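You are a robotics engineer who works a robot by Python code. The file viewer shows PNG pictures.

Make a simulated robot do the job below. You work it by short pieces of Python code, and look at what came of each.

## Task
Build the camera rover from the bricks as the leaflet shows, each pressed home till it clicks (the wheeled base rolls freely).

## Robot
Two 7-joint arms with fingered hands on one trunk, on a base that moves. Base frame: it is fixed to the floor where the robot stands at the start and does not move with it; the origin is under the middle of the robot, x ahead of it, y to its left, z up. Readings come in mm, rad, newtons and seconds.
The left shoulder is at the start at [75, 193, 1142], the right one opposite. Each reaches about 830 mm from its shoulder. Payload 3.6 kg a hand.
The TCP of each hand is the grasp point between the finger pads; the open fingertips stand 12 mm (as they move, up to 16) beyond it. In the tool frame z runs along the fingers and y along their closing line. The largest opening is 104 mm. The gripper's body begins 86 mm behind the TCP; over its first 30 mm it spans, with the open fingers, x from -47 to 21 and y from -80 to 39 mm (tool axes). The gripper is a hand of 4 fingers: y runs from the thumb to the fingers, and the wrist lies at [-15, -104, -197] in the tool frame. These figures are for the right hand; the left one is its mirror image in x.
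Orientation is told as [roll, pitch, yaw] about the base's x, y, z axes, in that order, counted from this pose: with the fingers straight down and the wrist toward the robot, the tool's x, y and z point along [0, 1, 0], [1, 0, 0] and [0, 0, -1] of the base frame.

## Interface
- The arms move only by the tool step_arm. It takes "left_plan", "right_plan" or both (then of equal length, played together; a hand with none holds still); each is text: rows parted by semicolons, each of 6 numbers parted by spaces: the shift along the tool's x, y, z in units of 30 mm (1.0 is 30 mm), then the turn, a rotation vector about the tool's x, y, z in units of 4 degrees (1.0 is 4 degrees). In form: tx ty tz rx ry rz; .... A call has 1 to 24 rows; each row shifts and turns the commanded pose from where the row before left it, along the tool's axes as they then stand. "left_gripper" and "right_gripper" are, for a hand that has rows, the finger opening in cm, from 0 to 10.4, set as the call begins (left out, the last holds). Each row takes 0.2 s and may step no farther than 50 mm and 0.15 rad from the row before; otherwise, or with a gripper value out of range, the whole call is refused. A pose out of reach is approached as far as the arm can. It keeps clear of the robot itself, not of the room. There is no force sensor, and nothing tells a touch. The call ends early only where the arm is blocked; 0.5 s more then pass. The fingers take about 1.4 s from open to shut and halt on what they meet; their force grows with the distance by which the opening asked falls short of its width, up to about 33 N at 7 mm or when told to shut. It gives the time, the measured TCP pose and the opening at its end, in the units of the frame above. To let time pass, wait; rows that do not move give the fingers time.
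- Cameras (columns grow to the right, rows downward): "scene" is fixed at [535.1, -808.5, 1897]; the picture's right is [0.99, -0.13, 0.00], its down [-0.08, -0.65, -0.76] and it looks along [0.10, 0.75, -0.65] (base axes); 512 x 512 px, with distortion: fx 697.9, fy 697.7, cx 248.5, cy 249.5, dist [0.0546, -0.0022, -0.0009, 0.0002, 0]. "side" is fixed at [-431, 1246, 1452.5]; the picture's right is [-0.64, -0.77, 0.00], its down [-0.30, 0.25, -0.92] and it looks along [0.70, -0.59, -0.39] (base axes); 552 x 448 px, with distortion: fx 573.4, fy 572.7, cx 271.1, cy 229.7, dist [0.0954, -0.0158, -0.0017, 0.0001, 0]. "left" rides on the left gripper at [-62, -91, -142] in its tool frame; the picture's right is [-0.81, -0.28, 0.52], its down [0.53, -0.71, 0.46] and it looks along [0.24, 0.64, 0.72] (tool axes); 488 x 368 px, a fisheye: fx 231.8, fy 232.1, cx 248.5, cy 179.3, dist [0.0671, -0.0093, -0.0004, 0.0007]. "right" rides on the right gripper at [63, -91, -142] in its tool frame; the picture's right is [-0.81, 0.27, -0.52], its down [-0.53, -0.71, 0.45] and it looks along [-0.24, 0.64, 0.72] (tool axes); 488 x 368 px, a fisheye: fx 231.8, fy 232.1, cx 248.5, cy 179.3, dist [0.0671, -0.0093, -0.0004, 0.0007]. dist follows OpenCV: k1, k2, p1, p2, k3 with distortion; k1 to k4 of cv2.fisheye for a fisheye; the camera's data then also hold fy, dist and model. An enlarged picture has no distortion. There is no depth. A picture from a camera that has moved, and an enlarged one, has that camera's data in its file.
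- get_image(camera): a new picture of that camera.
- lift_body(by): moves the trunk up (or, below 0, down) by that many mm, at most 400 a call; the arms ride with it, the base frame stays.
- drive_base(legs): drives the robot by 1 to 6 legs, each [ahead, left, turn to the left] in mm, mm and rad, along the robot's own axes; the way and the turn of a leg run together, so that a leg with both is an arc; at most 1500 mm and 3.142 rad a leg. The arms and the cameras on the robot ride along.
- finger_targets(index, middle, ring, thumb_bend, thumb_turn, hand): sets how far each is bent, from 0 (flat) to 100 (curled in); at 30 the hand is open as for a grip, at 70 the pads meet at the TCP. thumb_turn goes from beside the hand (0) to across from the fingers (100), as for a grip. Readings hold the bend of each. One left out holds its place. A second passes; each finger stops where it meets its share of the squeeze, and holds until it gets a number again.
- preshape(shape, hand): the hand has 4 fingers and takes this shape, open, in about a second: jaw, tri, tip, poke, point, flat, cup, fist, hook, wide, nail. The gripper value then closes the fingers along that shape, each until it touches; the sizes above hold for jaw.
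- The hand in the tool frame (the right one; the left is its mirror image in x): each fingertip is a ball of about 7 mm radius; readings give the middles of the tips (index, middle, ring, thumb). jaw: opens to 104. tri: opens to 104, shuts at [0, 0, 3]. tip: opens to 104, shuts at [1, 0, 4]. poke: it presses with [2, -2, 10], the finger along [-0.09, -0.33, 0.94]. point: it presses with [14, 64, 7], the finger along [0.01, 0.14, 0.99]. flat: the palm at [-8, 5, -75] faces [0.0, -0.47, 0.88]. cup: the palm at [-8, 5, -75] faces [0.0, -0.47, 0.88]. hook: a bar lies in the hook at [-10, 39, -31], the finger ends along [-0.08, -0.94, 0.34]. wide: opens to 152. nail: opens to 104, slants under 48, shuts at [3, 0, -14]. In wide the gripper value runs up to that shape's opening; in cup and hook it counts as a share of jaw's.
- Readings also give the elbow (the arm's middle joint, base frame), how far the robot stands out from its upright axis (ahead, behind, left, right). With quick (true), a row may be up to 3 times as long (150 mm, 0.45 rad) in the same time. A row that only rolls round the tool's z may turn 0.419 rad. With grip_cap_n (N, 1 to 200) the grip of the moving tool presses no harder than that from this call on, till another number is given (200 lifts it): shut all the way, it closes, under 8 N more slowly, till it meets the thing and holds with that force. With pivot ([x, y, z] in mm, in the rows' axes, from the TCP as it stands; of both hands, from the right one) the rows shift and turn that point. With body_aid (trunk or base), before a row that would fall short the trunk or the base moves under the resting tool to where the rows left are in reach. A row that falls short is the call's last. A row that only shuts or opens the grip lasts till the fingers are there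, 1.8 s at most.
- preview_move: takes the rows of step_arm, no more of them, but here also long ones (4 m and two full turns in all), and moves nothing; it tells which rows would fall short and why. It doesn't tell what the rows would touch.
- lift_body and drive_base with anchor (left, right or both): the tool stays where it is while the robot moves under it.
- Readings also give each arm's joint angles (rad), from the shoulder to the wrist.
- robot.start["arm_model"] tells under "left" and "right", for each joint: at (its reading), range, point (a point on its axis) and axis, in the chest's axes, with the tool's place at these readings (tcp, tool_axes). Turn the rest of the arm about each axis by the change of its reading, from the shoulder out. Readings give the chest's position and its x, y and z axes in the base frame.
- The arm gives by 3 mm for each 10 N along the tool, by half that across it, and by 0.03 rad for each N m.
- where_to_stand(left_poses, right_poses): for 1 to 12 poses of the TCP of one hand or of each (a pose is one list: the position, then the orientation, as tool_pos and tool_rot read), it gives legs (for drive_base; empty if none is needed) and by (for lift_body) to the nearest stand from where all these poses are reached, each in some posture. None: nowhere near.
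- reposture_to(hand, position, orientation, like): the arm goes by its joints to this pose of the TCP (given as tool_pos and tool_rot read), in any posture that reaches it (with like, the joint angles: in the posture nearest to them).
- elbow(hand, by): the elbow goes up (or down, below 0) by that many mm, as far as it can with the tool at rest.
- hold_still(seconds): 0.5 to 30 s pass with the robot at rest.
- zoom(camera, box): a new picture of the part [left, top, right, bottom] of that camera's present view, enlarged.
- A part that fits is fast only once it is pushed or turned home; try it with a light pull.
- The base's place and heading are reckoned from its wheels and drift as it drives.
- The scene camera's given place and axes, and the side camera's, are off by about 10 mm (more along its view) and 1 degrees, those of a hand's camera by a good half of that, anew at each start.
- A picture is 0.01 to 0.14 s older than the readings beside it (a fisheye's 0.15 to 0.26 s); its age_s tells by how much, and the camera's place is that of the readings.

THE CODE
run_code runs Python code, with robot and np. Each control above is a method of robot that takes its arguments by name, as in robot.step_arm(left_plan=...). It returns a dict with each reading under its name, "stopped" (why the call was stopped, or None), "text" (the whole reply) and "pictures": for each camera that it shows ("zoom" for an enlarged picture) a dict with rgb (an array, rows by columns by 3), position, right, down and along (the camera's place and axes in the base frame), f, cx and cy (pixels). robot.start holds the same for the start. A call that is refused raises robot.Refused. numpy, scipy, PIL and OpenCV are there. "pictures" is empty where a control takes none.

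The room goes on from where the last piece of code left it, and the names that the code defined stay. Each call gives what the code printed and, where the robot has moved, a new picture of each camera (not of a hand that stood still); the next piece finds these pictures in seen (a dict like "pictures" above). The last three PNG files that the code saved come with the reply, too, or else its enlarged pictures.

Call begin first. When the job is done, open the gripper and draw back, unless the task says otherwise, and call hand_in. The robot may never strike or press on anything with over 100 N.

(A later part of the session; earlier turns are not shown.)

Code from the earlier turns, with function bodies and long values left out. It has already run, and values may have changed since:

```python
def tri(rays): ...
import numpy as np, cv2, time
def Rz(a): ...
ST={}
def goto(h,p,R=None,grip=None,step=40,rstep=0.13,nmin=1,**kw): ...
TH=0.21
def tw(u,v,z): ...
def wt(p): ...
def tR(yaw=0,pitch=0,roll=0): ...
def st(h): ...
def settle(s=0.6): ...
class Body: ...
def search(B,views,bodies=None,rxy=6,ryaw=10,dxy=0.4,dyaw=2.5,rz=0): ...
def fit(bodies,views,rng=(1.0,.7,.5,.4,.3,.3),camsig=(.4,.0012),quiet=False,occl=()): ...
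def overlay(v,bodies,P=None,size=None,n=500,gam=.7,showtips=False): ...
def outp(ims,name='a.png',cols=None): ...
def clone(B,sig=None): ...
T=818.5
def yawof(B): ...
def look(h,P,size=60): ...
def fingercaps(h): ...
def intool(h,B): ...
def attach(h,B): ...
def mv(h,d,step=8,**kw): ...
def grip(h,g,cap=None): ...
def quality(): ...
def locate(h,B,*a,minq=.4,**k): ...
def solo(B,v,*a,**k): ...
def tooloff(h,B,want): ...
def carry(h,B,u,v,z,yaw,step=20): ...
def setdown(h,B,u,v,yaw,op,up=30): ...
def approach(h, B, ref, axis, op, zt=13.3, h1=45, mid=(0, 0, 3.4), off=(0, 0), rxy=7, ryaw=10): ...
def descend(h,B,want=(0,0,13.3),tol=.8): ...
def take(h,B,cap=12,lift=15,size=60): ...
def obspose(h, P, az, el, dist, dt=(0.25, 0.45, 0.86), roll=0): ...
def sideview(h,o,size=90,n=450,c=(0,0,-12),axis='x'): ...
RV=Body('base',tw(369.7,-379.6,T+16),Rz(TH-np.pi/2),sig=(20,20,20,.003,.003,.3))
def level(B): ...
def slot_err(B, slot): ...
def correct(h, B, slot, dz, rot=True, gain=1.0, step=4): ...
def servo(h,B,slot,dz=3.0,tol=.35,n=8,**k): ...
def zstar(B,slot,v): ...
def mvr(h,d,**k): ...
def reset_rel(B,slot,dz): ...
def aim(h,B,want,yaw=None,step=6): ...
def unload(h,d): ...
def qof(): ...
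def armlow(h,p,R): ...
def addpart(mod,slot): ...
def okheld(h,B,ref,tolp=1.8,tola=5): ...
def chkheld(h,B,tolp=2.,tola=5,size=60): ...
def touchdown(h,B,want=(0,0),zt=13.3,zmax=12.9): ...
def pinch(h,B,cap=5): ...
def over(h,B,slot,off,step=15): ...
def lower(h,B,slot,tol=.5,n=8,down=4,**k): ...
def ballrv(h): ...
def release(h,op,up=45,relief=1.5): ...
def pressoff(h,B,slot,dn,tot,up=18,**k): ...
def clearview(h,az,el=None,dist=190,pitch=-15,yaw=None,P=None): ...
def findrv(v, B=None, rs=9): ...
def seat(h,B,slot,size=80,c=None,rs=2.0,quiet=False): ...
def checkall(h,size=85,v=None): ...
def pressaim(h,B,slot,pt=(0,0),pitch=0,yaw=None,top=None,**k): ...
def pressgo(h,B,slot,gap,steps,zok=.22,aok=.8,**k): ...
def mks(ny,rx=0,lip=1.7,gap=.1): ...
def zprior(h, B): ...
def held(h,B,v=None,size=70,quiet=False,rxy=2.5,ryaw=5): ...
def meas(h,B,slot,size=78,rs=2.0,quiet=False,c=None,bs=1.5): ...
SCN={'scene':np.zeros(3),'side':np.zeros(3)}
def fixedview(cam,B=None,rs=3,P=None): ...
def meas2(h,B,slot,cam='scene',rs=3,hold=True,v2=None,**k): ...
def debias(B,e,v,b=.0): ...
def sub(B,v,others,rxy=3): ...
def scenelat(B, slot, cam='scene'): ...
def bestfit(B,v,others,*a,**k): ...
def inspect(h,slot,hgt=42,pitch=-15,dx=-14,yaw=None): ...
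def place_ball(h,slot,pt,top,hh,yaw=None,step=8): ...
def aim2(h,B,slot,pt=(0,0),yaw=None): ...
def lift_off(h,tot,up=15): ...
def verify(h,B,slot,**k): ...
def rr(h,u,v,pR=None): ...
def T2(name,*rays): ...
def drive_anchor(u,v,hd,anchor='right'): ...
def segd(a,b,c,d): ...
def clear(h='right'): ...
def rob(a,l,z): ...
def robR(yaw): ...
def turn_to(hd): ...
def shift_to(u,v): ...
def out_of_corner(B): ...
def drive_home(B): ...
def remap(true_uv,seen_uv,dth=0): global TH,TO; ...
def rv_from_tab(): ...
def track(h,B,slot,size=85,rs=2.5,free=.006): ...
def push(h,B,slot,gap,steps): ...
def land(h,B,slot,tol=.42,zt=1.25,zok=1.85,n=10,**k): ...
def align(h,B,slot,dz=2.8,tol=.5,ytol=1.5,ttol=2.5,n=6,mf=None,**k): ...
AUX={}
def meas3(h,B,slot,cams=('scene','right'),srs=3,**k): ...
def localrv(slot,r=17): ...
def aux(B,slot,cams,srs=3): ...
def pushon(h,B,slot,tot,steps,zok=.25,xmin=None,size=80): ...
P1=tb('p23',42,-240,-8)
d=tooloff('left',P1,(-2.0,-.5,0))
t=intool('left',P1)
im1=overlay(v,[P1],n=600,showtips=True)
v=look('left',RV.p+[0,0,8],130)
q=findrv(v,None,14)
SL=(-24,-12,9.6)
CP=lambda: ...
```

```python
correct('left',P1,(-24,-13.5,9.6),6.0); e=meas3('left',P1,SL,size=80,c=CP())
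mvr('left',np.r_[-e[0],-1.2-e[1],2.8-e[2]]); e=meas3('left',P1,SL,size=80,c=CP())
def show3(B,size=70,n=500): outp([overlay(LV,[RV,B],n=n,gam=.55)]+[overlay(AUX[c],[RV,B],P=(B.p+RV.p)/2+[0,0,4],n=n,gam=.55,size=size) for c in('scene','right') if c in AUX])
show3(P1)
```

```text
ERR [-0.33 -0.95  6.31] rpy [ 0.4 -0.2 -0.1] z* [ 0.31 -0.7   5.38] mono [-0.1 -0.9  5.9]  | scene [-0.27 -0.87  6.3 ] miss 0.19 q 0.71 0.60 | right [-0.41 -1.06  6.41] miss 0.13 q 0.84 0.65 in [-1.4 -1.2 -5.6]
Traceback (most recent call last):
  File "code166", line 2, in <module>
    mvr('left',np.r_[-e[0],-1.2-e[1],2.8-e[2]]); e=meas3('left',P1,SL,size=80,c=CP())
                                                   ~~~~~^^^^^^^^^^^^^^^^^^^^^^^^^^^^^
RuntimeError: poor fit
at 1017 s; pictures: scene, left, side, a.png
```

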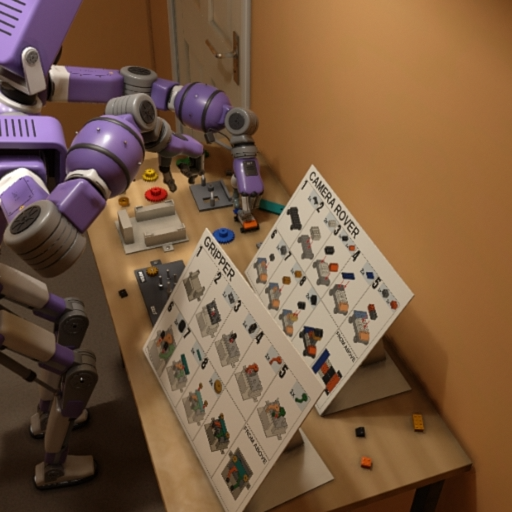

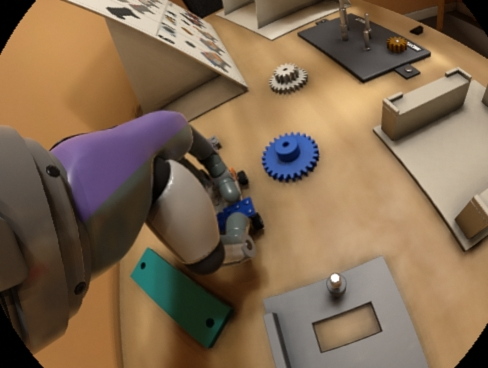

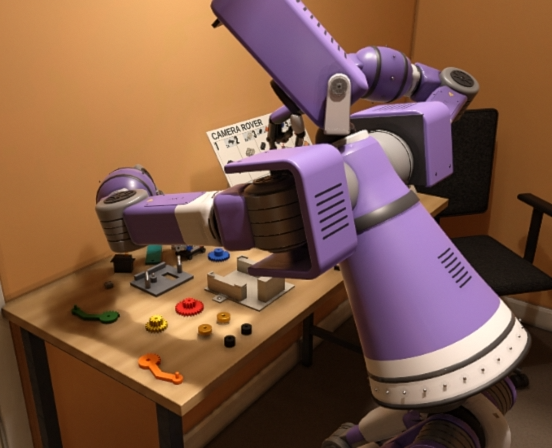

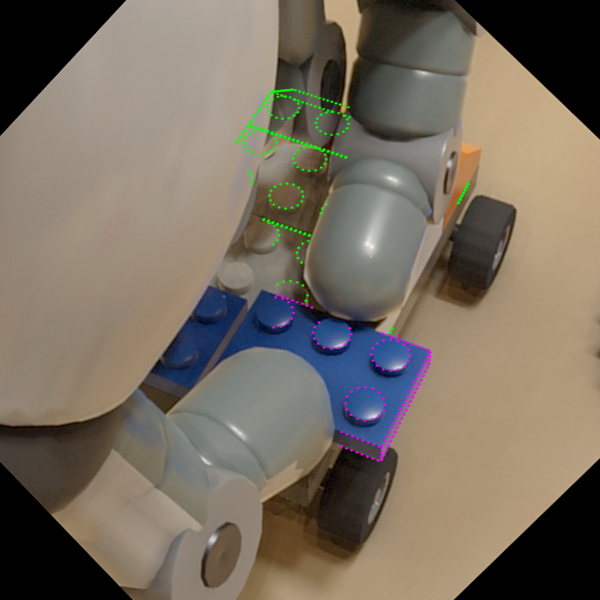

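```python
src='''
def show3(B,size=70,n=500): outp([overlay(LV,[RV,B],n=n,gam=.55)]+[overlay(AUX[c],[RV,B],P=(B.p+RV.p)/2+[0,0,4],n=n,gam=.55,size=size) for c in('scene','right') if c in AUX])
def measx(h,B,slot,cams=('scene','right'),srs=3,hold=True,**k):
    if hold: globals()['LV']=held(h,B,size=55,quiet=True); q0=quality()
    else: q0=0
    level(RV); e=slot_err(B,slot); L=[]; txt=''; X,Y=localrv(slot)
    for cam in cams:
        v2=fixedview(cam,None,srs,P=RV.p+[0,0,8+slot[2]*.4]); v2.sig=(1e-3,1e-6); v2.caps=fingercaps('left')+fingercaps('right')
        pb,qb=sub(B,v2,[RV],rxy=3.2); Bc=clone(B); Bc.p=pb; pr,qr=sub(X,v2,[Bc,Y],rxy=1.2); AUX[cam]=v2
        e2=e[:3]+RV.R.T@((pb-B.p)-(pr-RV.p)); d2=RV.R.T@(B.p-v2.pos); d2/=np.linalg.norm(d2); L.append((e2,d2)); txt+=' | %s q %.2f %.2f'%(cam,qb,qr)
    x,res=tri(L); print('ERRX',x.round(2),'rpy',e[3:].round(1),'miss %.2f'%(2*res[0]),'pred',e[:3].round(1),'q %.2f'%q0,txt,'in',intool(h,B).round(1))
    RV.p=B.p-RV.R@(np.array(slot,float)+x); d=RV.R@(e[:3]-x)
    for cam in cams: SCN[cam]=SCN[cam]+d; AUX[cam].pos=AUX[cam].pos+d
    return np.r_[x,e[3:]]
'''
open('lib34.py','w').write(src); exec(src)
print(wt(RV.p),yawof(RV))
RV.p=tw(374.2,-391.9,835.6); RV.R=Rz(TH+np.radians(-88.6))
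e=measx('left',P1,SL,srs=4); e=measx('left',P1,SL); show3(P1)
```

```text
[ 374.2  -393.43  835.5 ] -88.47625661284286
ERRX [ 0.11 -0.85  1.68] rpy [-0.3  0.3 -0.1] miss 0.04 pred [ 1.8 -1.6  2.8] q 0.86  | scene q 0.70 0.52 | right q 0.82 0.60 in [-1.6 -1.5 -5.9]
ERRX [ 0.1  -0.9   1.73] rpy [-0.3  0.3 -0.1] miss 0.03 pred [ 0.1 -0.8  1.7] q 0.86  | scene q 0.70 0.56 | right q 0.85 0.61 in [-1.6 -1.5 -5.9]
at 1017 s; pictures: a.png
```

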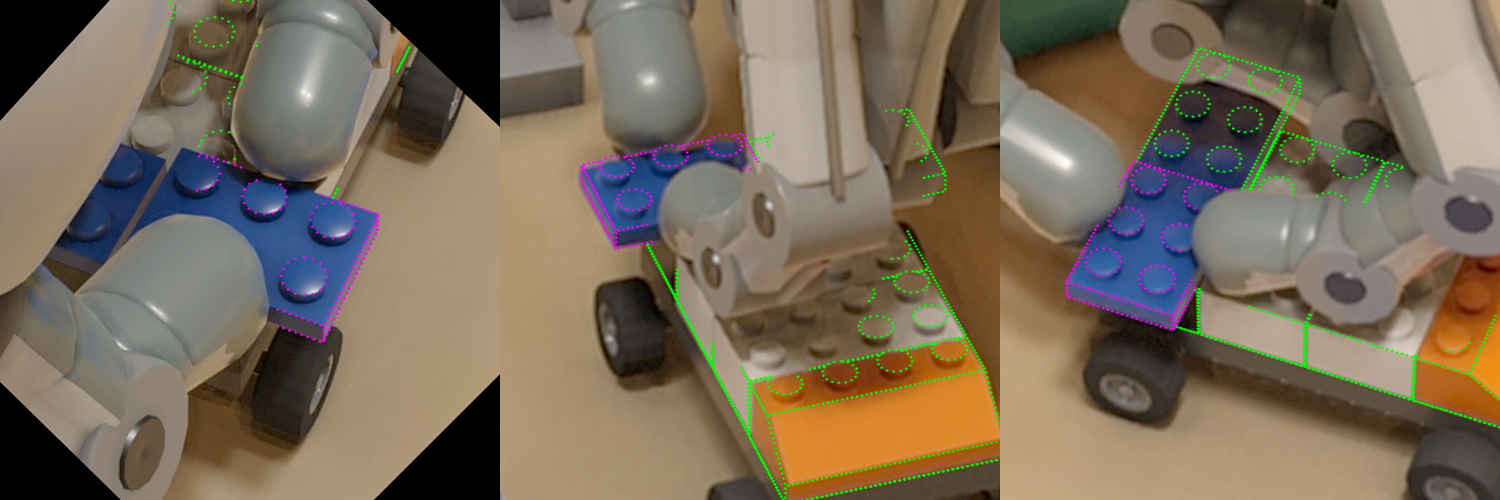

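```python
mvr('left',(0,.9,-.1)); e=measx('left',P1,SL); show3(P1)
```

```text
ERRX [-0.82 -0.65  2.05] rpy [-0.3  0.3 -0.1] miss 0.12 pred [-1.3 -1.   1.3] q 0.86  | scene q 0.75 0.65 | right q 0.84 0.57 in [-1.6 -1.5 -5.9]
at 1018 s; pictures: scene, side, a.png
```

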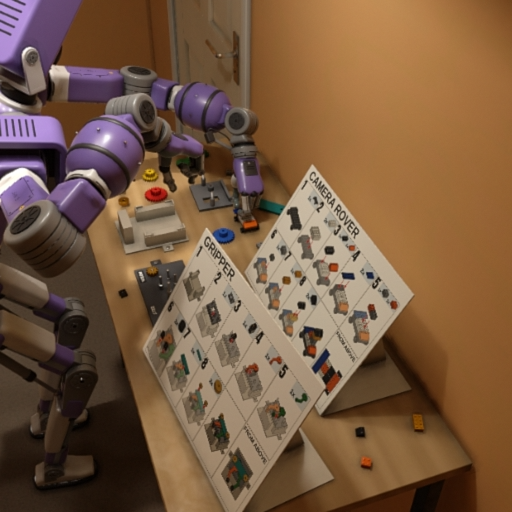

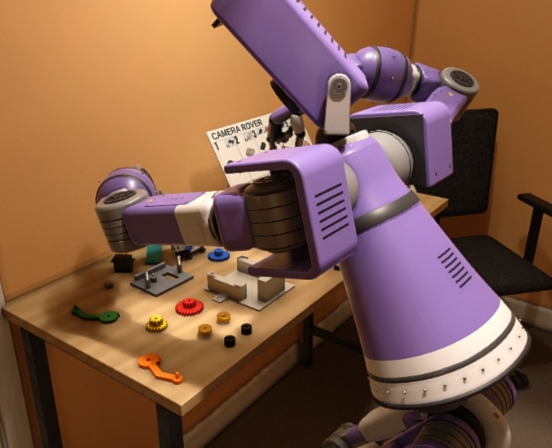

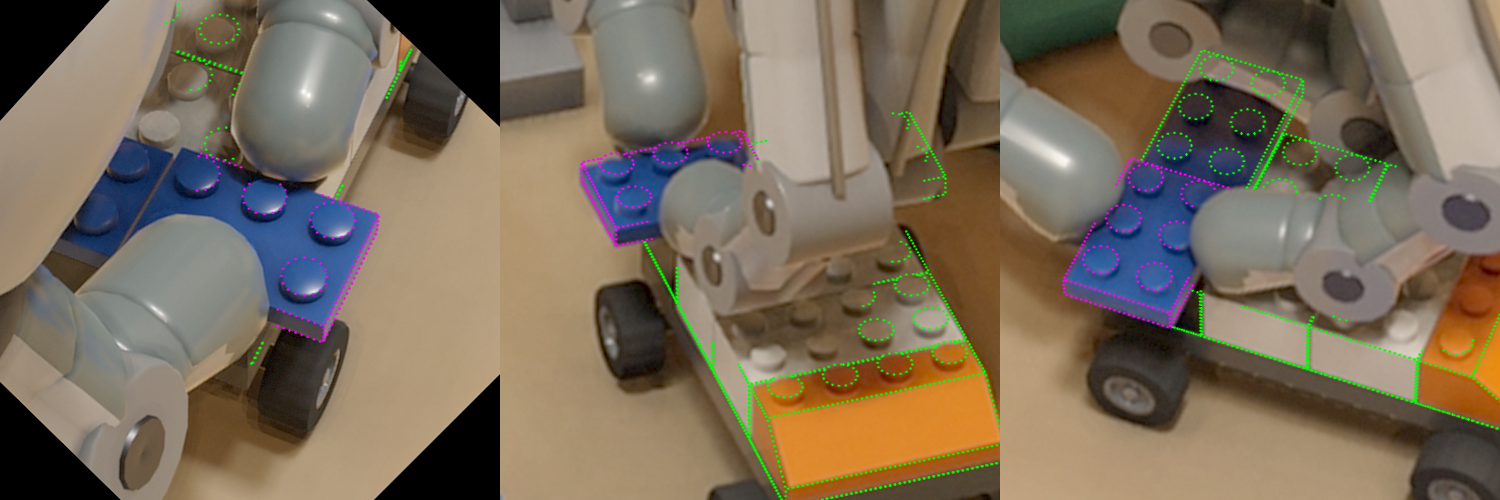

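```python
src='''
def land(h,B,slot,mf,e,tol=.35,zok=1.7,n=8,**k):
    for i in range(n):
        m=abs(e[:2]).max()
        if m<tol and e[2]<zok: return True,e
        if e[2]<1.85 and m>=.55: mvr(h,(0,0,.9)); mvr(h,np.r_[-.8*e[:2],0])
        elif m<.55: mvr(h,np.r_[-.7*e[:2],max(1.15-e[2],-1.2)])
        else: mvr(h,np.r_[-.75*e[:2],min(0,2.2-e[2])])
        e=mf(h,B,slot,**k)
        if abs(e[3:]).max()>4 or abs(e[:2]).max()>3: break
    return abs(e[:2]).max()<tol and e[2]<zok,e
'''
open('lib35.py','w').write(src); exec(src)
ok,e=land('left',P1,SL,measx,e,n=4); print(ok); show3(P1)
```

```text
ERRX [-0.17 -0.24  2.28] rpy [-0.2  0.3 -0.1] miss 0.21 pred [0.1 0.9 1.8] q 0.84  | scene q 0.59 0.63 | right q 0.86 0.59 in [-1.5 -1.4 -5.8]
ERRX [ 0.64 -1.51  2.13] rpy [ 1.1 -0.8  3.9] miss 0.56 pred [-0.2 -2.6  0.5] q 0.70  | scene q 0.72 0.43 | right q 0.73 0.60 in [-2.  -1.4 -5.7]
ERRX [ 0.25 -0.09  1.88] rpy [ 1.3 -1.2  4.5] miss 0.36 pred [0.7 0.4 3.5] q 0.69  | scene q 0.71 0.57 | right q 0.76 0.58 in [-2.  -1.3 -5.5]
False
at 1021 s; pictures: scene, side, a.png
```

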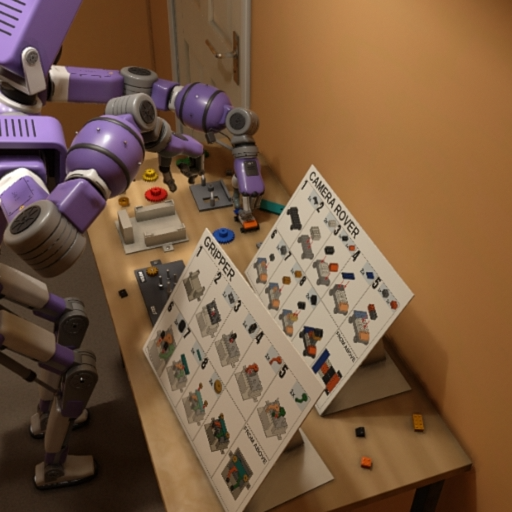

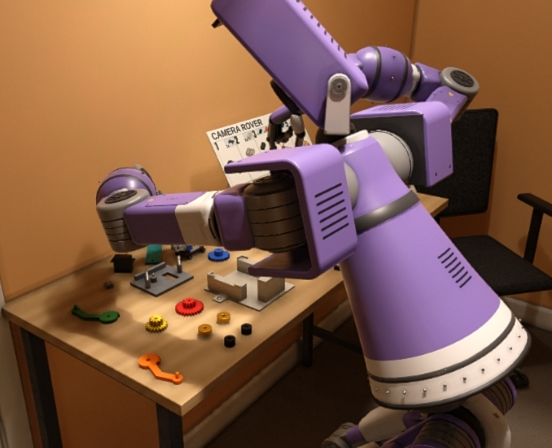

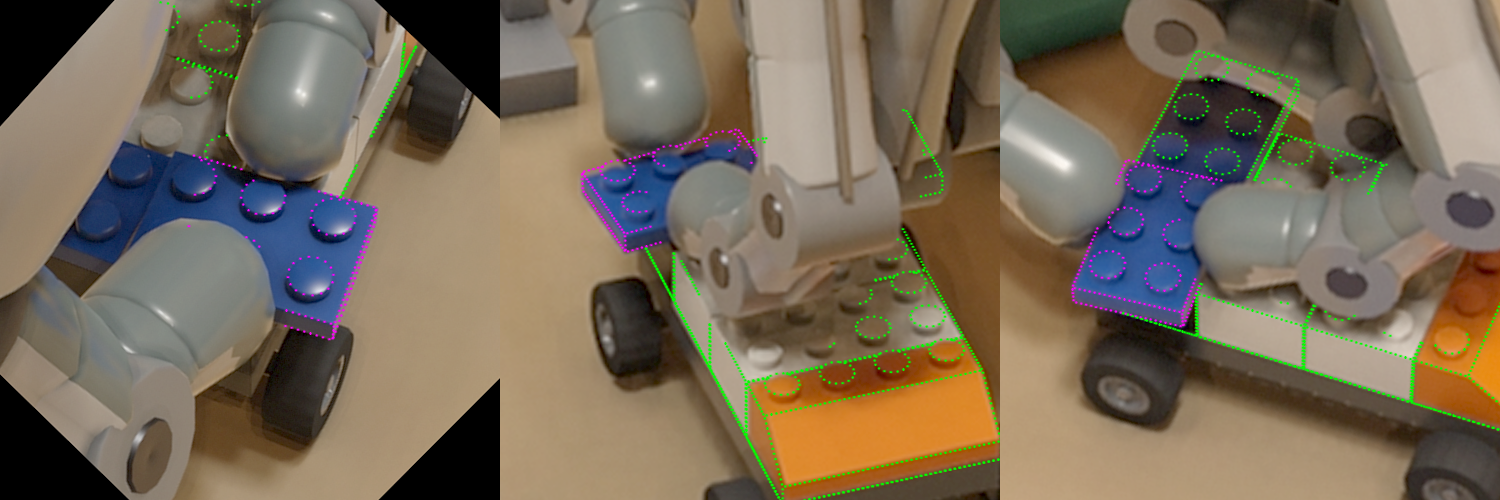

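```python
e=measx('left',P1,SL); e=measx('left',P1,SL); print(ST['left_fingertips'])
outp([overlay(LV,[P1],n=700,gam=.55,size=45),LV.virt(LV.P,45,700,.5).rgb])
```

```text
ERRX [0.21 0.05 1.61] rpy [ 1.4 -1.2  4.5] miss 0.23 pred [ 0.3 -0.1  1.8] q 0.69  | scene q 0.66 0.59 | right q 0.75 0.59 in [-1.9 -1.3 -5.5]
ERRX [0.22 0.14 1.42] rpy [ 1.4 -1.2  4.5] miss 0.14 pred [0.2 0.1 1.6] q 0.69  | scene q 0.65 0.58 | right q 0.72 0.60 in [-1.9 -1.3 -5.5]
[[-4.2, 11.3, -13.8], [8.4, -2.5, -57.5], [24.6, -4.5, -63.8], [-4.0, -15.2, -14.2]]
at 1021 s; pictures: a.png
```

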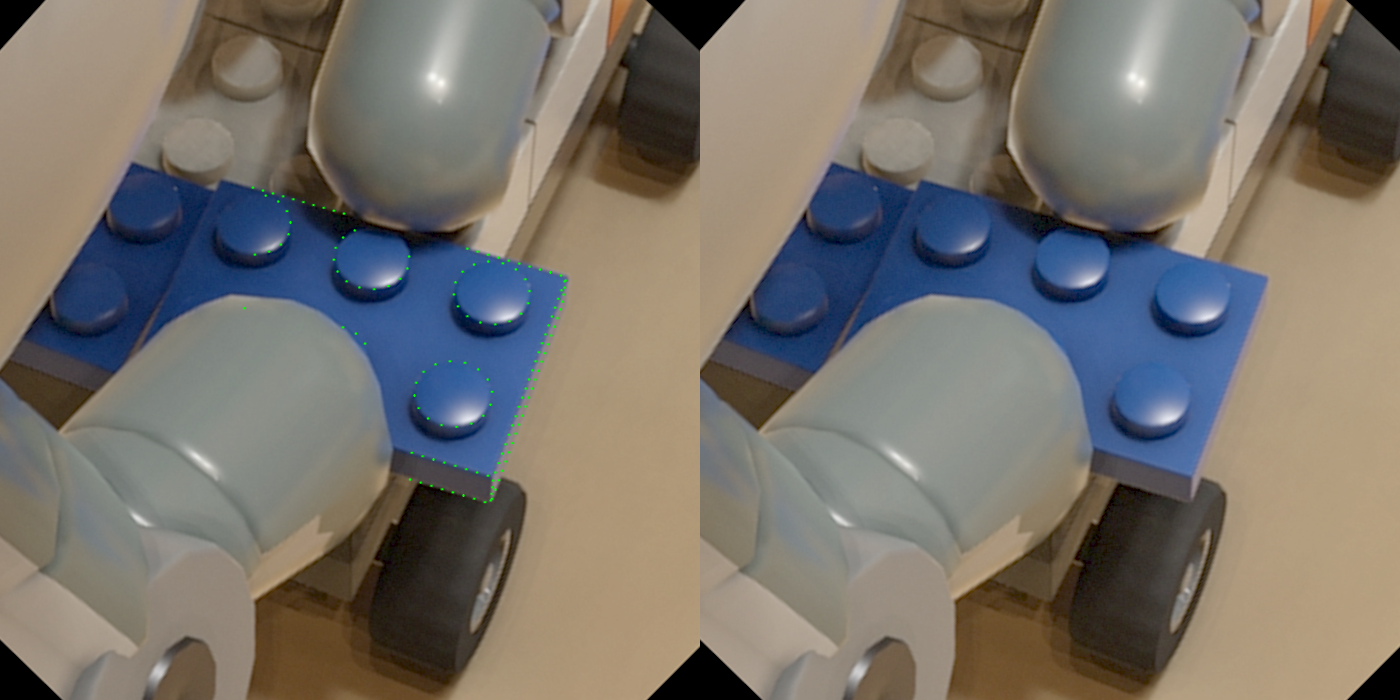

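```python
src='''
def rvyaw(B,cams=('scene','right')):
    out=[]
    for cam in cams:
        v2=AUX[cam]; X=Body(RV.parts,RV.p,RV.R,(20,20,.001,.001,.001,.2)); fit([X],[v2],rng=(1.2,.8,.6,.5),quiet=True,occl=[B]); out.append((round(yawof(X),2),round(quality(),2)))
    return out
'''
open('lib36.py','w').write(src); exec(src)
print(yawof(RV),rvyaw(P1),yawof(P1))
```

```text
-88.6 [(np.float64(-87.74), np.float64(0.77)), (np.float64(-88.87), np.float64(0.66))] -84.07751238656367
at 1021 s; pictures: none, as the robot has not moved
```

```python
mvr('left',(0,-.4,.9)); e=measx('left',P1,SL)
correct('left',P1,(-24,-12.5,9.6),2.5); e=measx('left',P1,SL)
if abs(e[5])<2:
    ok,e=land('left',P1,SL,measx,e,n=3); print(ok)
show3(P1)
```

```text
ERRX [0.15 0.08 2.8 ] rpy [ 1.4 -1.2  4.5] miss 0.36 pred [-0.2 -1.3  2.8] q 0.69  | scene q 0.68 0.58 | right q 0.69 0.58 in [-1.9 -1.2 -5.3]
ERRX [-0.87 -0.74  2.01] rpy [ 0.2 -0.1 -0.1] miss 0.27 pred [2.3 1.6 1.4] q 0.71  | scene q 0.60 0.50 | right q 0.79 0.61 in [-2.1 -1.5 -5.7]
ERRX [-0.77  0.65  1.83] rpy [ 0.6 -0.2 -0. ] miss 0.23 pred [-1.3 -0.3  2.1] q 0.70  | scene q 0.64 0.56 | right q 0.70 0.58 in [-1.9 -1.3 -5.4]
ERRX [-0.32 -0.08  3.03] rpy [ 0.9 -0.4 -1.3] miss 0.29 pred [-0.6  2.   3.2] q 0.68  | scene q 0.60 0.69 | right q 0.80 0.56 in [-1.4 -1.3 -5.9]
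ERRX [-0.37  0.06  1.81] rpy [ 0.7 -0.5 -1.4] miss 0.31 pred [-0.5 -1.2  1. ] q 0.69  | scene q 0.66 0.50 | right q 0.79 0.56 in [-1.3 -1.2 -5.8]
False
at 1027 s; pictures: scene, left, side, a.png
```

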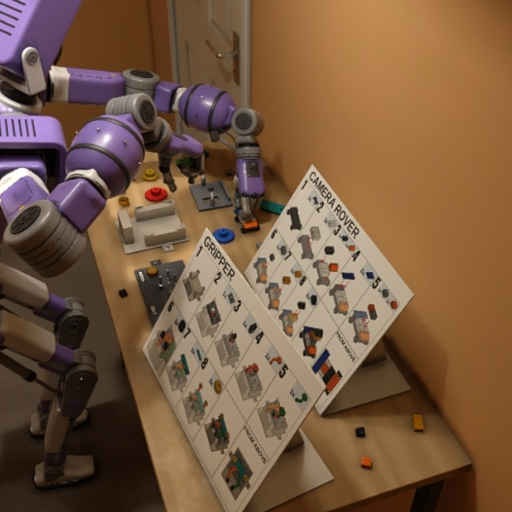

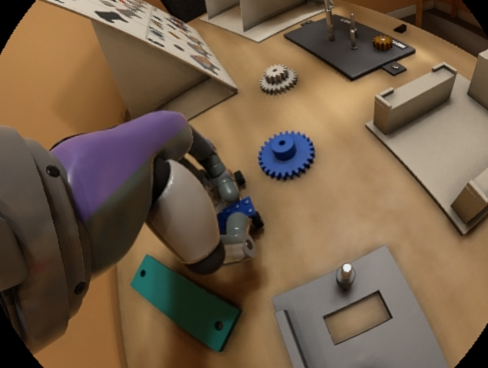

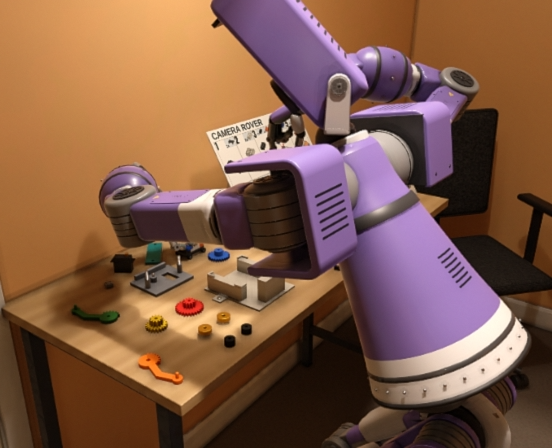

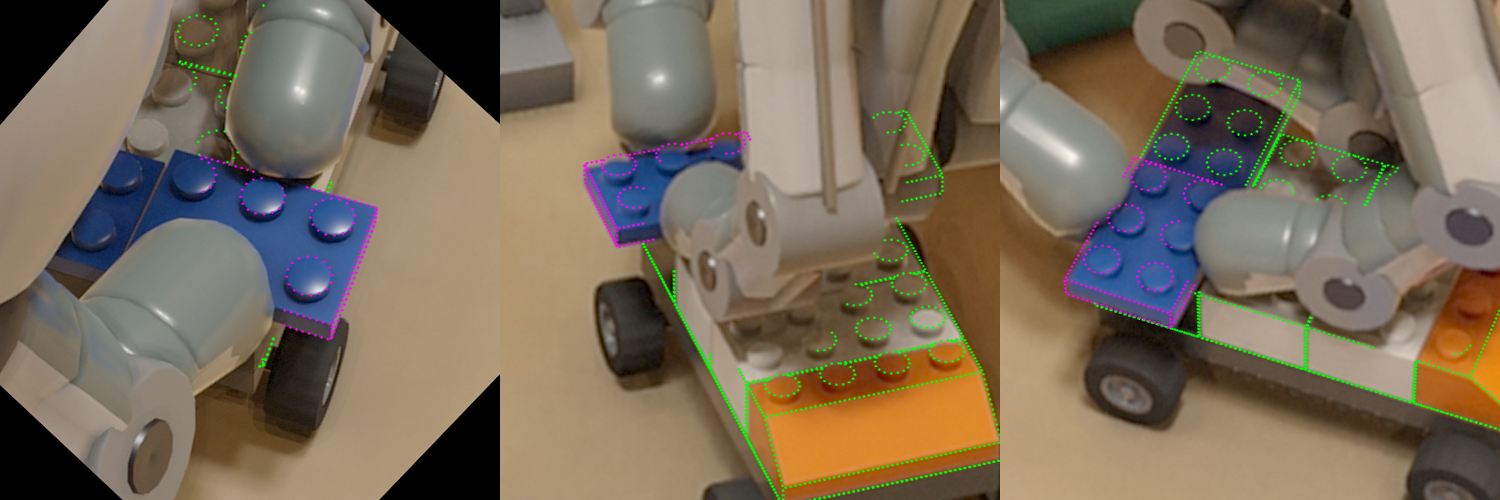

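```python
src='''
def nbfit(h,B,slot,nb,shrink=.62,size=50,P=None):
    # fits a neighbour (index in RV.parts) in the hand's own view, with slimmer finger masks
    v=look(h,RV.p+RV.R@(np.array(slot)*.5+RV.parts[nb][1]*.5+[0,0,3]) if P is None else P,size)
    fit([B],[v],rng=(.6,.4,.3),quiet=True); q0=quality()
    v.caps=[(a,b,r*shrink if r>10 else r*.9) for a,b,r in v.caps]
    m,o=RV.parts[nb]; X=Body(m,RV.p+RV.R@o,RV.R,(20,20,.001,.001,.001,.001)); search(X,[v],[X,B],rxy=2,ryaw=0,dxy=.2); fit([X],[v],rng=(.5,.4,.3),quiet=True,occl=[B])
    e=RV.R.T@(B.p-X.p)+o-np.array(slot); d=RV.R.T@(B.p-v.pos); print('  nb: e',e.round(2),'dir',(d/d[2]).round(2),'q %.2f %.2f'%(q0,quality())); return v,X,e
'''
open('lib37.py','w').write(src); exec(src)
v,X,en=nbfit('left',P1,SL,5)
outp([overlay(v,[X,P1],n=800,gam=.5,size=42)])
```

```text
nb: e [ 0.35 -0.55  1.89] dir [-0.63 -0.21  1.  ] q 0.71 0.62
at 1027 s; pictures: a.png
```

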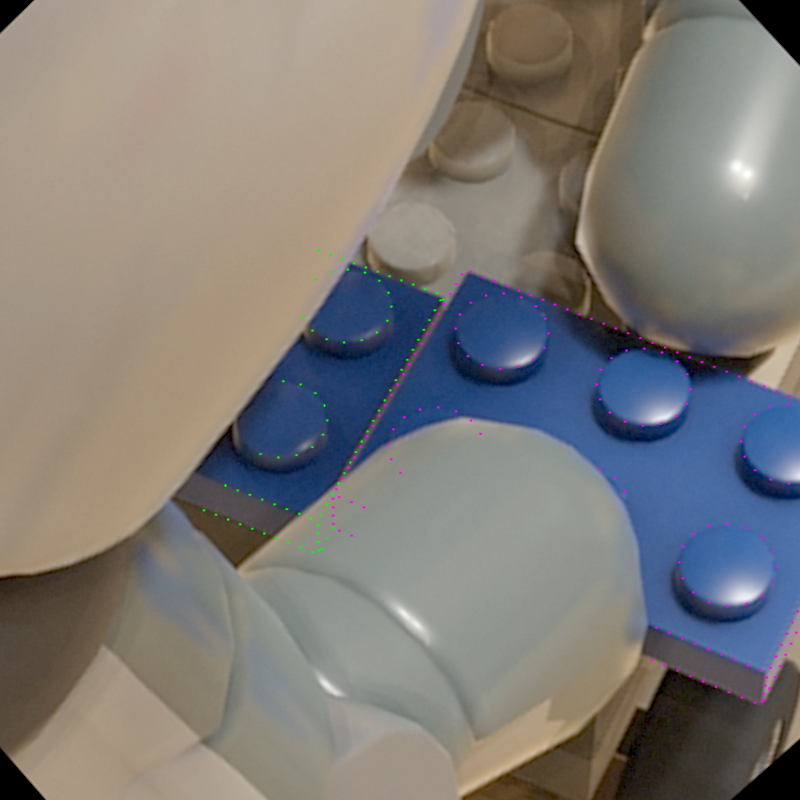

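```python
src='''
def measn(h,B,slot,nb,cams=('scene','right'),srs=3,w=(.15,.4),**k):
    globals()['LV']=held(h,B,size=55,quiet=True); level(RV)
    v,Xn,en=nbfit(h,B,slot,nb); attach(h,B); d1=RV.R.T@(B.p-v.pos); L=[(en,d1/np.linalg.norm(d1),1.)]
    e=slot_err(B,slot); txt=''; X,Y=localrv(slot)
    for cam,ww in zip(cams,w):
        v2=fixedview(cam,None,srs,P=RV.p+[0,0,8+slot[2]*.4]); v2.sig=(1e-3,1e-6); v2.caps=fingercaps('left')+fingercaps('right')
        pb,qb=sub(B,v2,[RV],rxy=3.2); Bc=clone(B); Bc.p=pb; pr,qr=sub(X,v2,[Bc,Y],rxy=1.2); AUX[cam]=v2
        e2=e[:3]+RV.R.T@((pb-B.p)-(pr-RV.p)); d2=RV.R.T@(B.p-v2.pos); d2/=np.linalg.norm(d2); x,res=tri([L[0][:2],(e2,d2)]); txt+=' | %s %s miss %.2f q %.2f %.2f'%(cam,x.round(2),2*res[0],qb,qr)
        if 2*res[0]<.9: L.append((e2,d2,ww))
    A=sum(w*(np.eye(3)-np.outer(d,d)) for p,d,w in L)+.001*np.eye(3); b=sum(w*(np.eye(3)-np.outer(d,d))@p for p,d,w in L)+.001*en; x=np.linalg.solve(A,b)
    print('ERRN',x.round(2),'rpy',e[3:].round(1),txt,'in',intool(h,B).round(1))
    RV.p=B.p-RV.R@(np.array(slot,float)+x); d=RV.R@(e[:3]-x)
    for cam in cams: SCN[cam]=SCN[cam]+d; AUX[cam].pos=AUX[cam].pos+d
    return np.r_[x,e[3:]]
'''
open('lib38.py','w').write(src); exec(src)
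e=measn('left',P1,SL,5)
ok,e=land('left',P1,SL,measn,e,n=3,nb=5); print(ok); show3(P1)
```

```text
nb: e [ 0.36 -0.52  1.86] dir [-0.63 -0.21  1.  ] q 0.69 0.62
ERRN [ 0.02 -0.55  2.34] rpy [ 1.  -0.5 -1.2]  | scene [ 0.27 -0.3   2.11] miss 0.54 q 0.67 0.58 | right [-0.09 -0.68  2.56] miss 0.03 q 0.79 0.60 in [-1.4 -1.3 -5.8]
  nb: e [-1.19 -0.46  2.8 ] dir [-0.63 -0.21  1.  ] q 0.68 0.64
ERRN [-0.38 -0.03  1.58] rpy [ 2.3 -0.3 -0.2]  | scene [-0.13  0.3   1.32] miss 0.89 q 0.71 0.47 | right [-0.48 -0.14  1.84] miss 0.28 q 0.71 0.54 in [-1.3 -0.9 -5.8]
  nb: e [-0.4  -0.02  1.49] dir [-0.63 -0.21  1.  ] q 0.68 0.56
ERRN [-0.26  0.07  1.21] rpy [ 2.5 -0.1 -0.2]  | scene [ 0.16 -0.01  0.54] miss 0.36 q 0.67 0.41 | right [-0.46 -0.    1.65] miss 0.12 q 0.76 0.53 in [-1.3 -0.9 -5.8]
True
at 1029 s; pictures: scene, side, a.png
```

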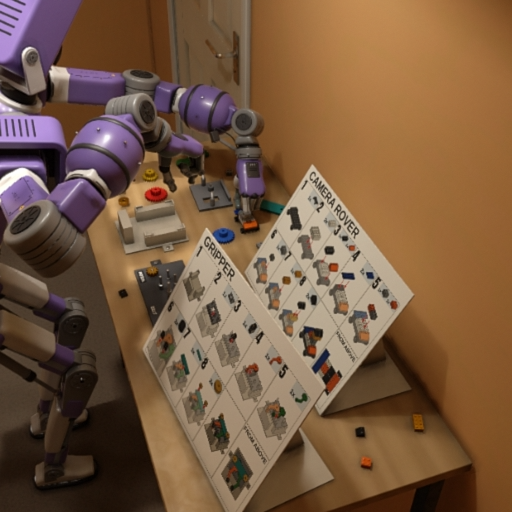

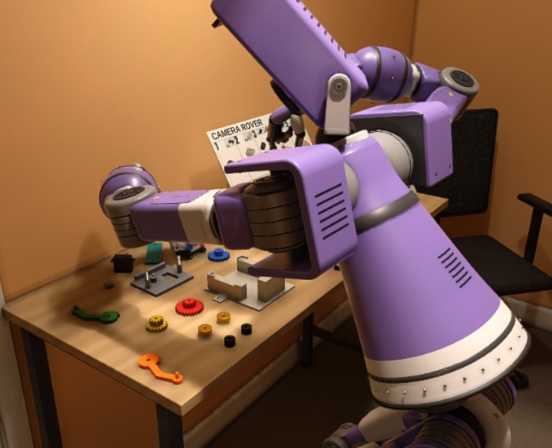

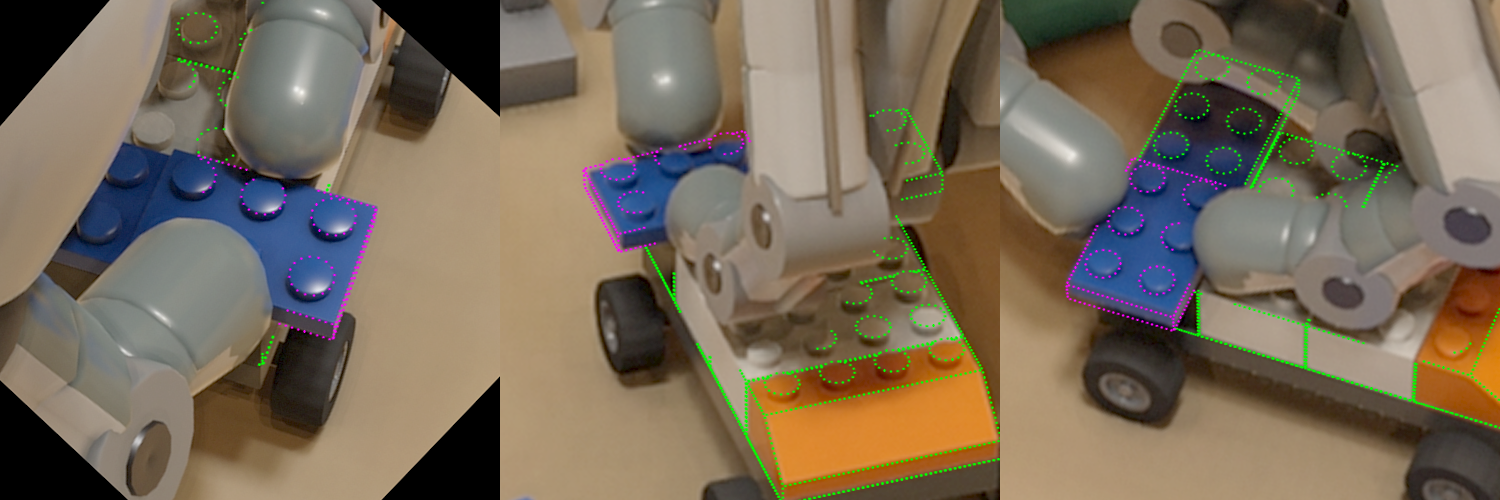

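```python
mvr('left',(.5,0,-.3)); e=measn('left',P1,SL,5); show3(P1)
```

```text
nb: e [0.07 0.24 0.77] dir [-0.63 -0.21  1.  ] q 0.67 0.53
ERRN [-0.31  0.21  1.32] rpy [ 2.4 -0.2 -0. ]  | scene [0.05 0.45 0.91] miss 0.48 q 0.64 0.54 | right [-0.48  0.07  1.66] miss 0.03 q 0.75 0.57 in [-1.4 -0.8 -5.9]
at 1030 s; pictures: scene, side, a.png
```

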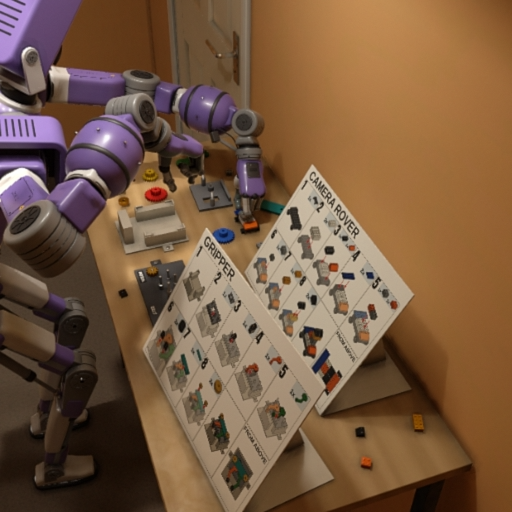

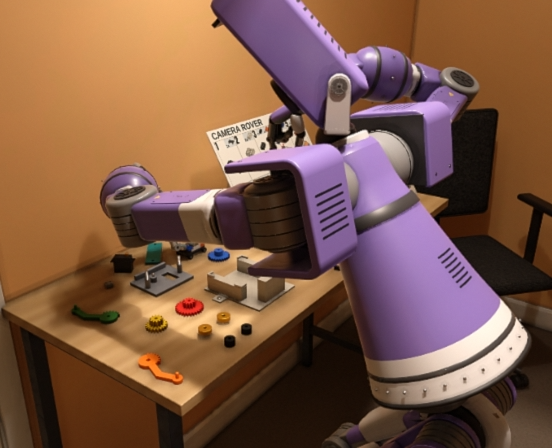

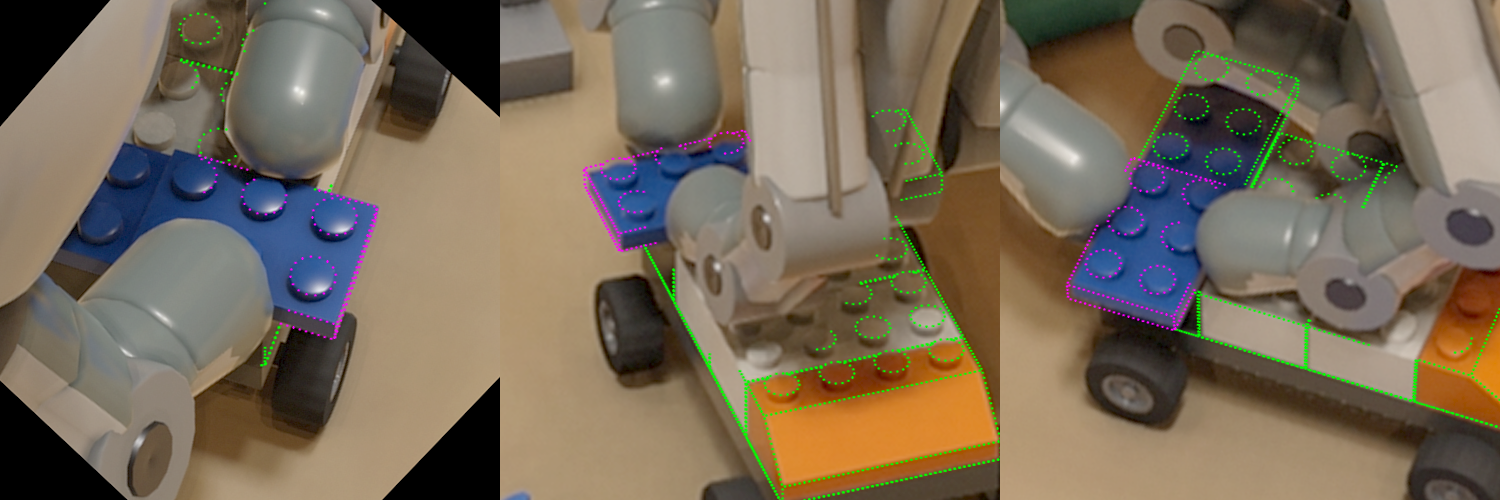

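```python
kw=dict(nb=5,w=(.04,.5))
mvr('left',(0,-.15,1.0)); e=measn('left',P1,SL,**kw)
ok,e=land('left',P1,SL,measn,e,n=3,tol=.3,zok=1.75,**kw); print(ok); show3(P1)
```

```text
nb: e [-0.27  0.09  1.27] dir [-0.63 -0.21  1.  ] q 0.67 0.57
ERRN [-0.33  0.11  1.4 ] rpy [ 2.3 -0.   0. ]  | scene [0.13 0.08 0.58] miss 0.30 q 0.66 0.37 | right [-0.37  0.11  1.52] miss 0.17 q 0.72 0.54 in [-1.3 -0.7 -5.7]
  nb: e [-0.53 -0.02  1.67] dir [-0.63 -0.21  1.  ] q 0.66 0.55
ERRN [-0.31  0.11  1.42] rpy [ 2.2  0.  -0.2]  | scene [-0.34  0.27  1.46] miss 0.49 q 0.73 0.61 | right [-0.29  0.13  1.43] miss 0.24 q 0.63 0.54 in [-1.3 -0.7 -5.7]
  nb: e [0.32 0.32 0.34] dir [-0.63 -0.21  1.  ] q 0.66 0.56
ERRN [-0.45  0.09  1.59] rpy [ 2.3  0.  -0.2]  | scene [-0.31 -0.19  1.2 ] miss 0.65 q 0.56 0.39 | right [-0.46  0.11  1.65] miss 0.14 q 0.69 0.54 in [-1.3 -0.8 -5.8]
  nb: e [-0.7  -0.07  1.89] dir [-0.64 -0.21  1.  ] q 0.66 0.55
ERRN [-0.43  0.08  1.48] rpy [ 2.   0.3 -0.3]  | scene [0.08 0.47 0.78] miss 0.61 q 0.72 0.51 | right [-0.48  0.04  1.61] miss 0.10 q 0.73 0.53 in [-1.3 -0.9 -6.1]
False
at 1034 s; pictures: scene, side, a.png
```

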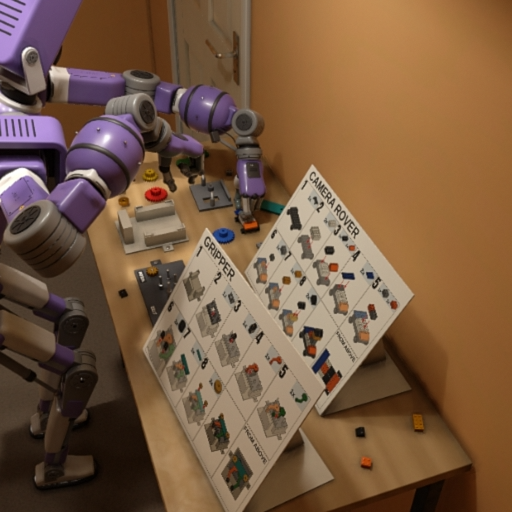

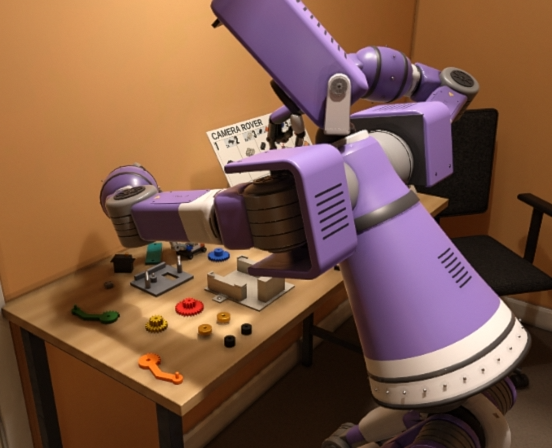

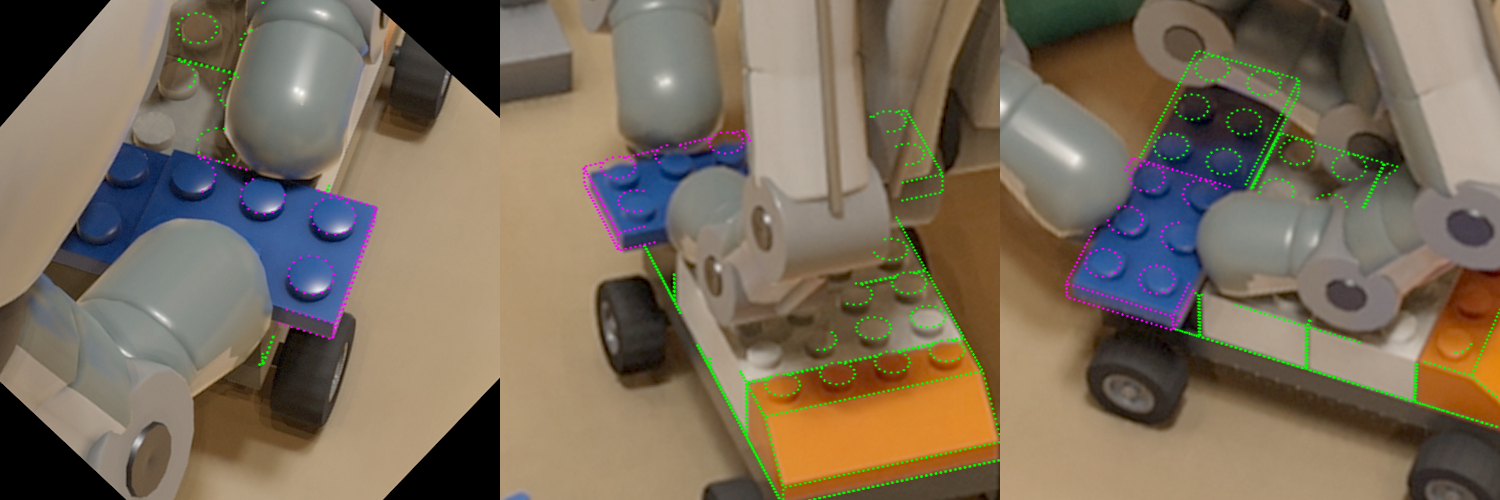

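```python
for i in range(3):
    mvr('left',(0,-.1,1.0)); e=measn('left',P1,SL,**kw)
    if e[2]>2.1: break
for i in range(4):
    if -.2<e[0]<.4 and -.35<e[1] and e[2]<2.9: break
    mvr('left',np.r_[.1-.8*e[0],-.8*e[1],min(0,2.4-e[2])]); e=measn('left',P1,SL,**kw)
show3(P1)
```

```text
nb: e [-0.3   0.12  1.24] dir [-0.63 -0.21  1.  ] q 0.69 0.51
ERRN [-0.44  0.09  1.5 ] rpy [ 2.2  0.3 -0.4]  | scene [-0.36 -0.14  1.22] miss 0.53 q 0.67 0.38 | right [-0.44  0.11  1.53] miss 0.12 q 0.73 0.52 in [-1.2 -0.7 -5.8]
  nb: e [-1.3  -0.47  3.01] dir [-0.63 -0.21  1.  ] q 0.66 0.58
ERRN [-0.61 -0.2   2.  ] rpy [ 1.2  0.3 -0.6]  | scene [-0.32  0.29  1.66] miss 0.95 q 0.70 0.59 | right [-0.59 -0.17  2.01] miss 0.22 q 0.73 0.53 in [-1.5 -1.  -6.1]
  nb: e [-0.9  -0.05  2.08] dir [-0.63 -0.21  1.  ] q 0.67 0.45
ERRN [-0.13  0.33  1.16] rpy [ 2.9 -0.  -0.4]  | scene [-0.72  0.4   1.98] miss 0.85 q 0.69 0.45 | right [-0.03  0.44  1.08] miss 0.65 q 0.67 0.36 in [-1.3 -0.9 -5.9]
at 1038 s; pictures: scene, side, a.png
```

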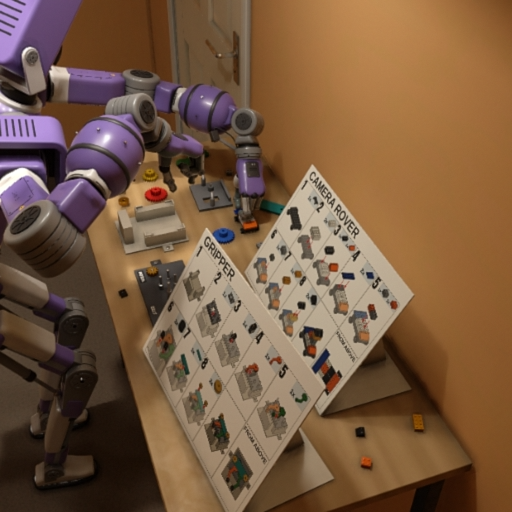

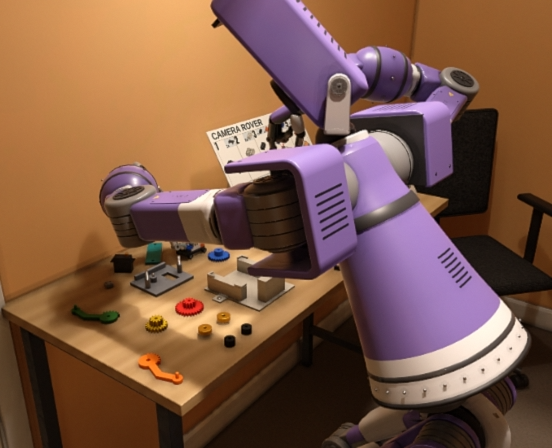

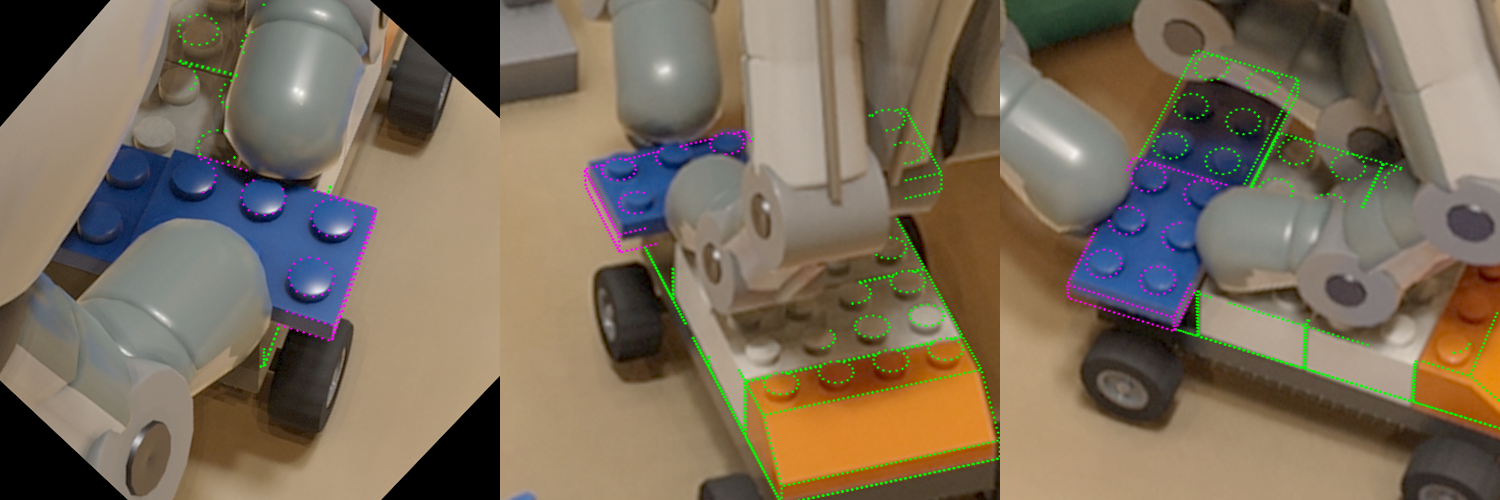

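```python
mvr('left',(0,0,-2.2),step=1.1); e=measn('left',P1,SL,**kw)
grip('left',19); mv('left',(0,0,8),step=2); mv('left',(0,0,40),step=10)
goto('left',tw(368,-345,900),tR(2,-10),step=20); settle()
reset_rel(P1,SL,1.4); z,e,qs=seat('left',P1,SL,size=80,rs=9); x,txt=aux(P1,SL,('scene','right'),6); print(x,txt)
show3(P1)
```

```text
nb: e [ 1.23  0.6  -1.87] dir [-0.64 -0.21  1.  ] q 0.42 0.31
ERRN [ 1.23  0.6  -1.87] rpy [ 4.3 -5.2 -0.3]  | scene [ 1.08  1.3  -1.28] miss 1.63 q 0.39 0.54 | right [ 0.97  0.99 -0.6 ] miss 1.50 q 0.34 0.35 in [-0.3  0.9 -3.9]
 opening 18.8 tips [-2.3, 17.1, -13.2] [-2.6, -17.3, -16.0]
z* [0.14 0.05 1.74] rpy [ 0.7  4.8 -0.3] q 0.81 0.77 RV [ 374.7 -402.2  834.8] -91.2 intool [-30.7 -15.4  50.7]
[ 0.22 -0.08  1.83]  | scene [ 0.17 -0.05  1.69] miss 0.19 q 0.67 0.69 | right [-0.08  0.74  0.63] miss 0.06 q 0.73 0.73
at 1048 s; pictures: scene, left, side, a.png
```

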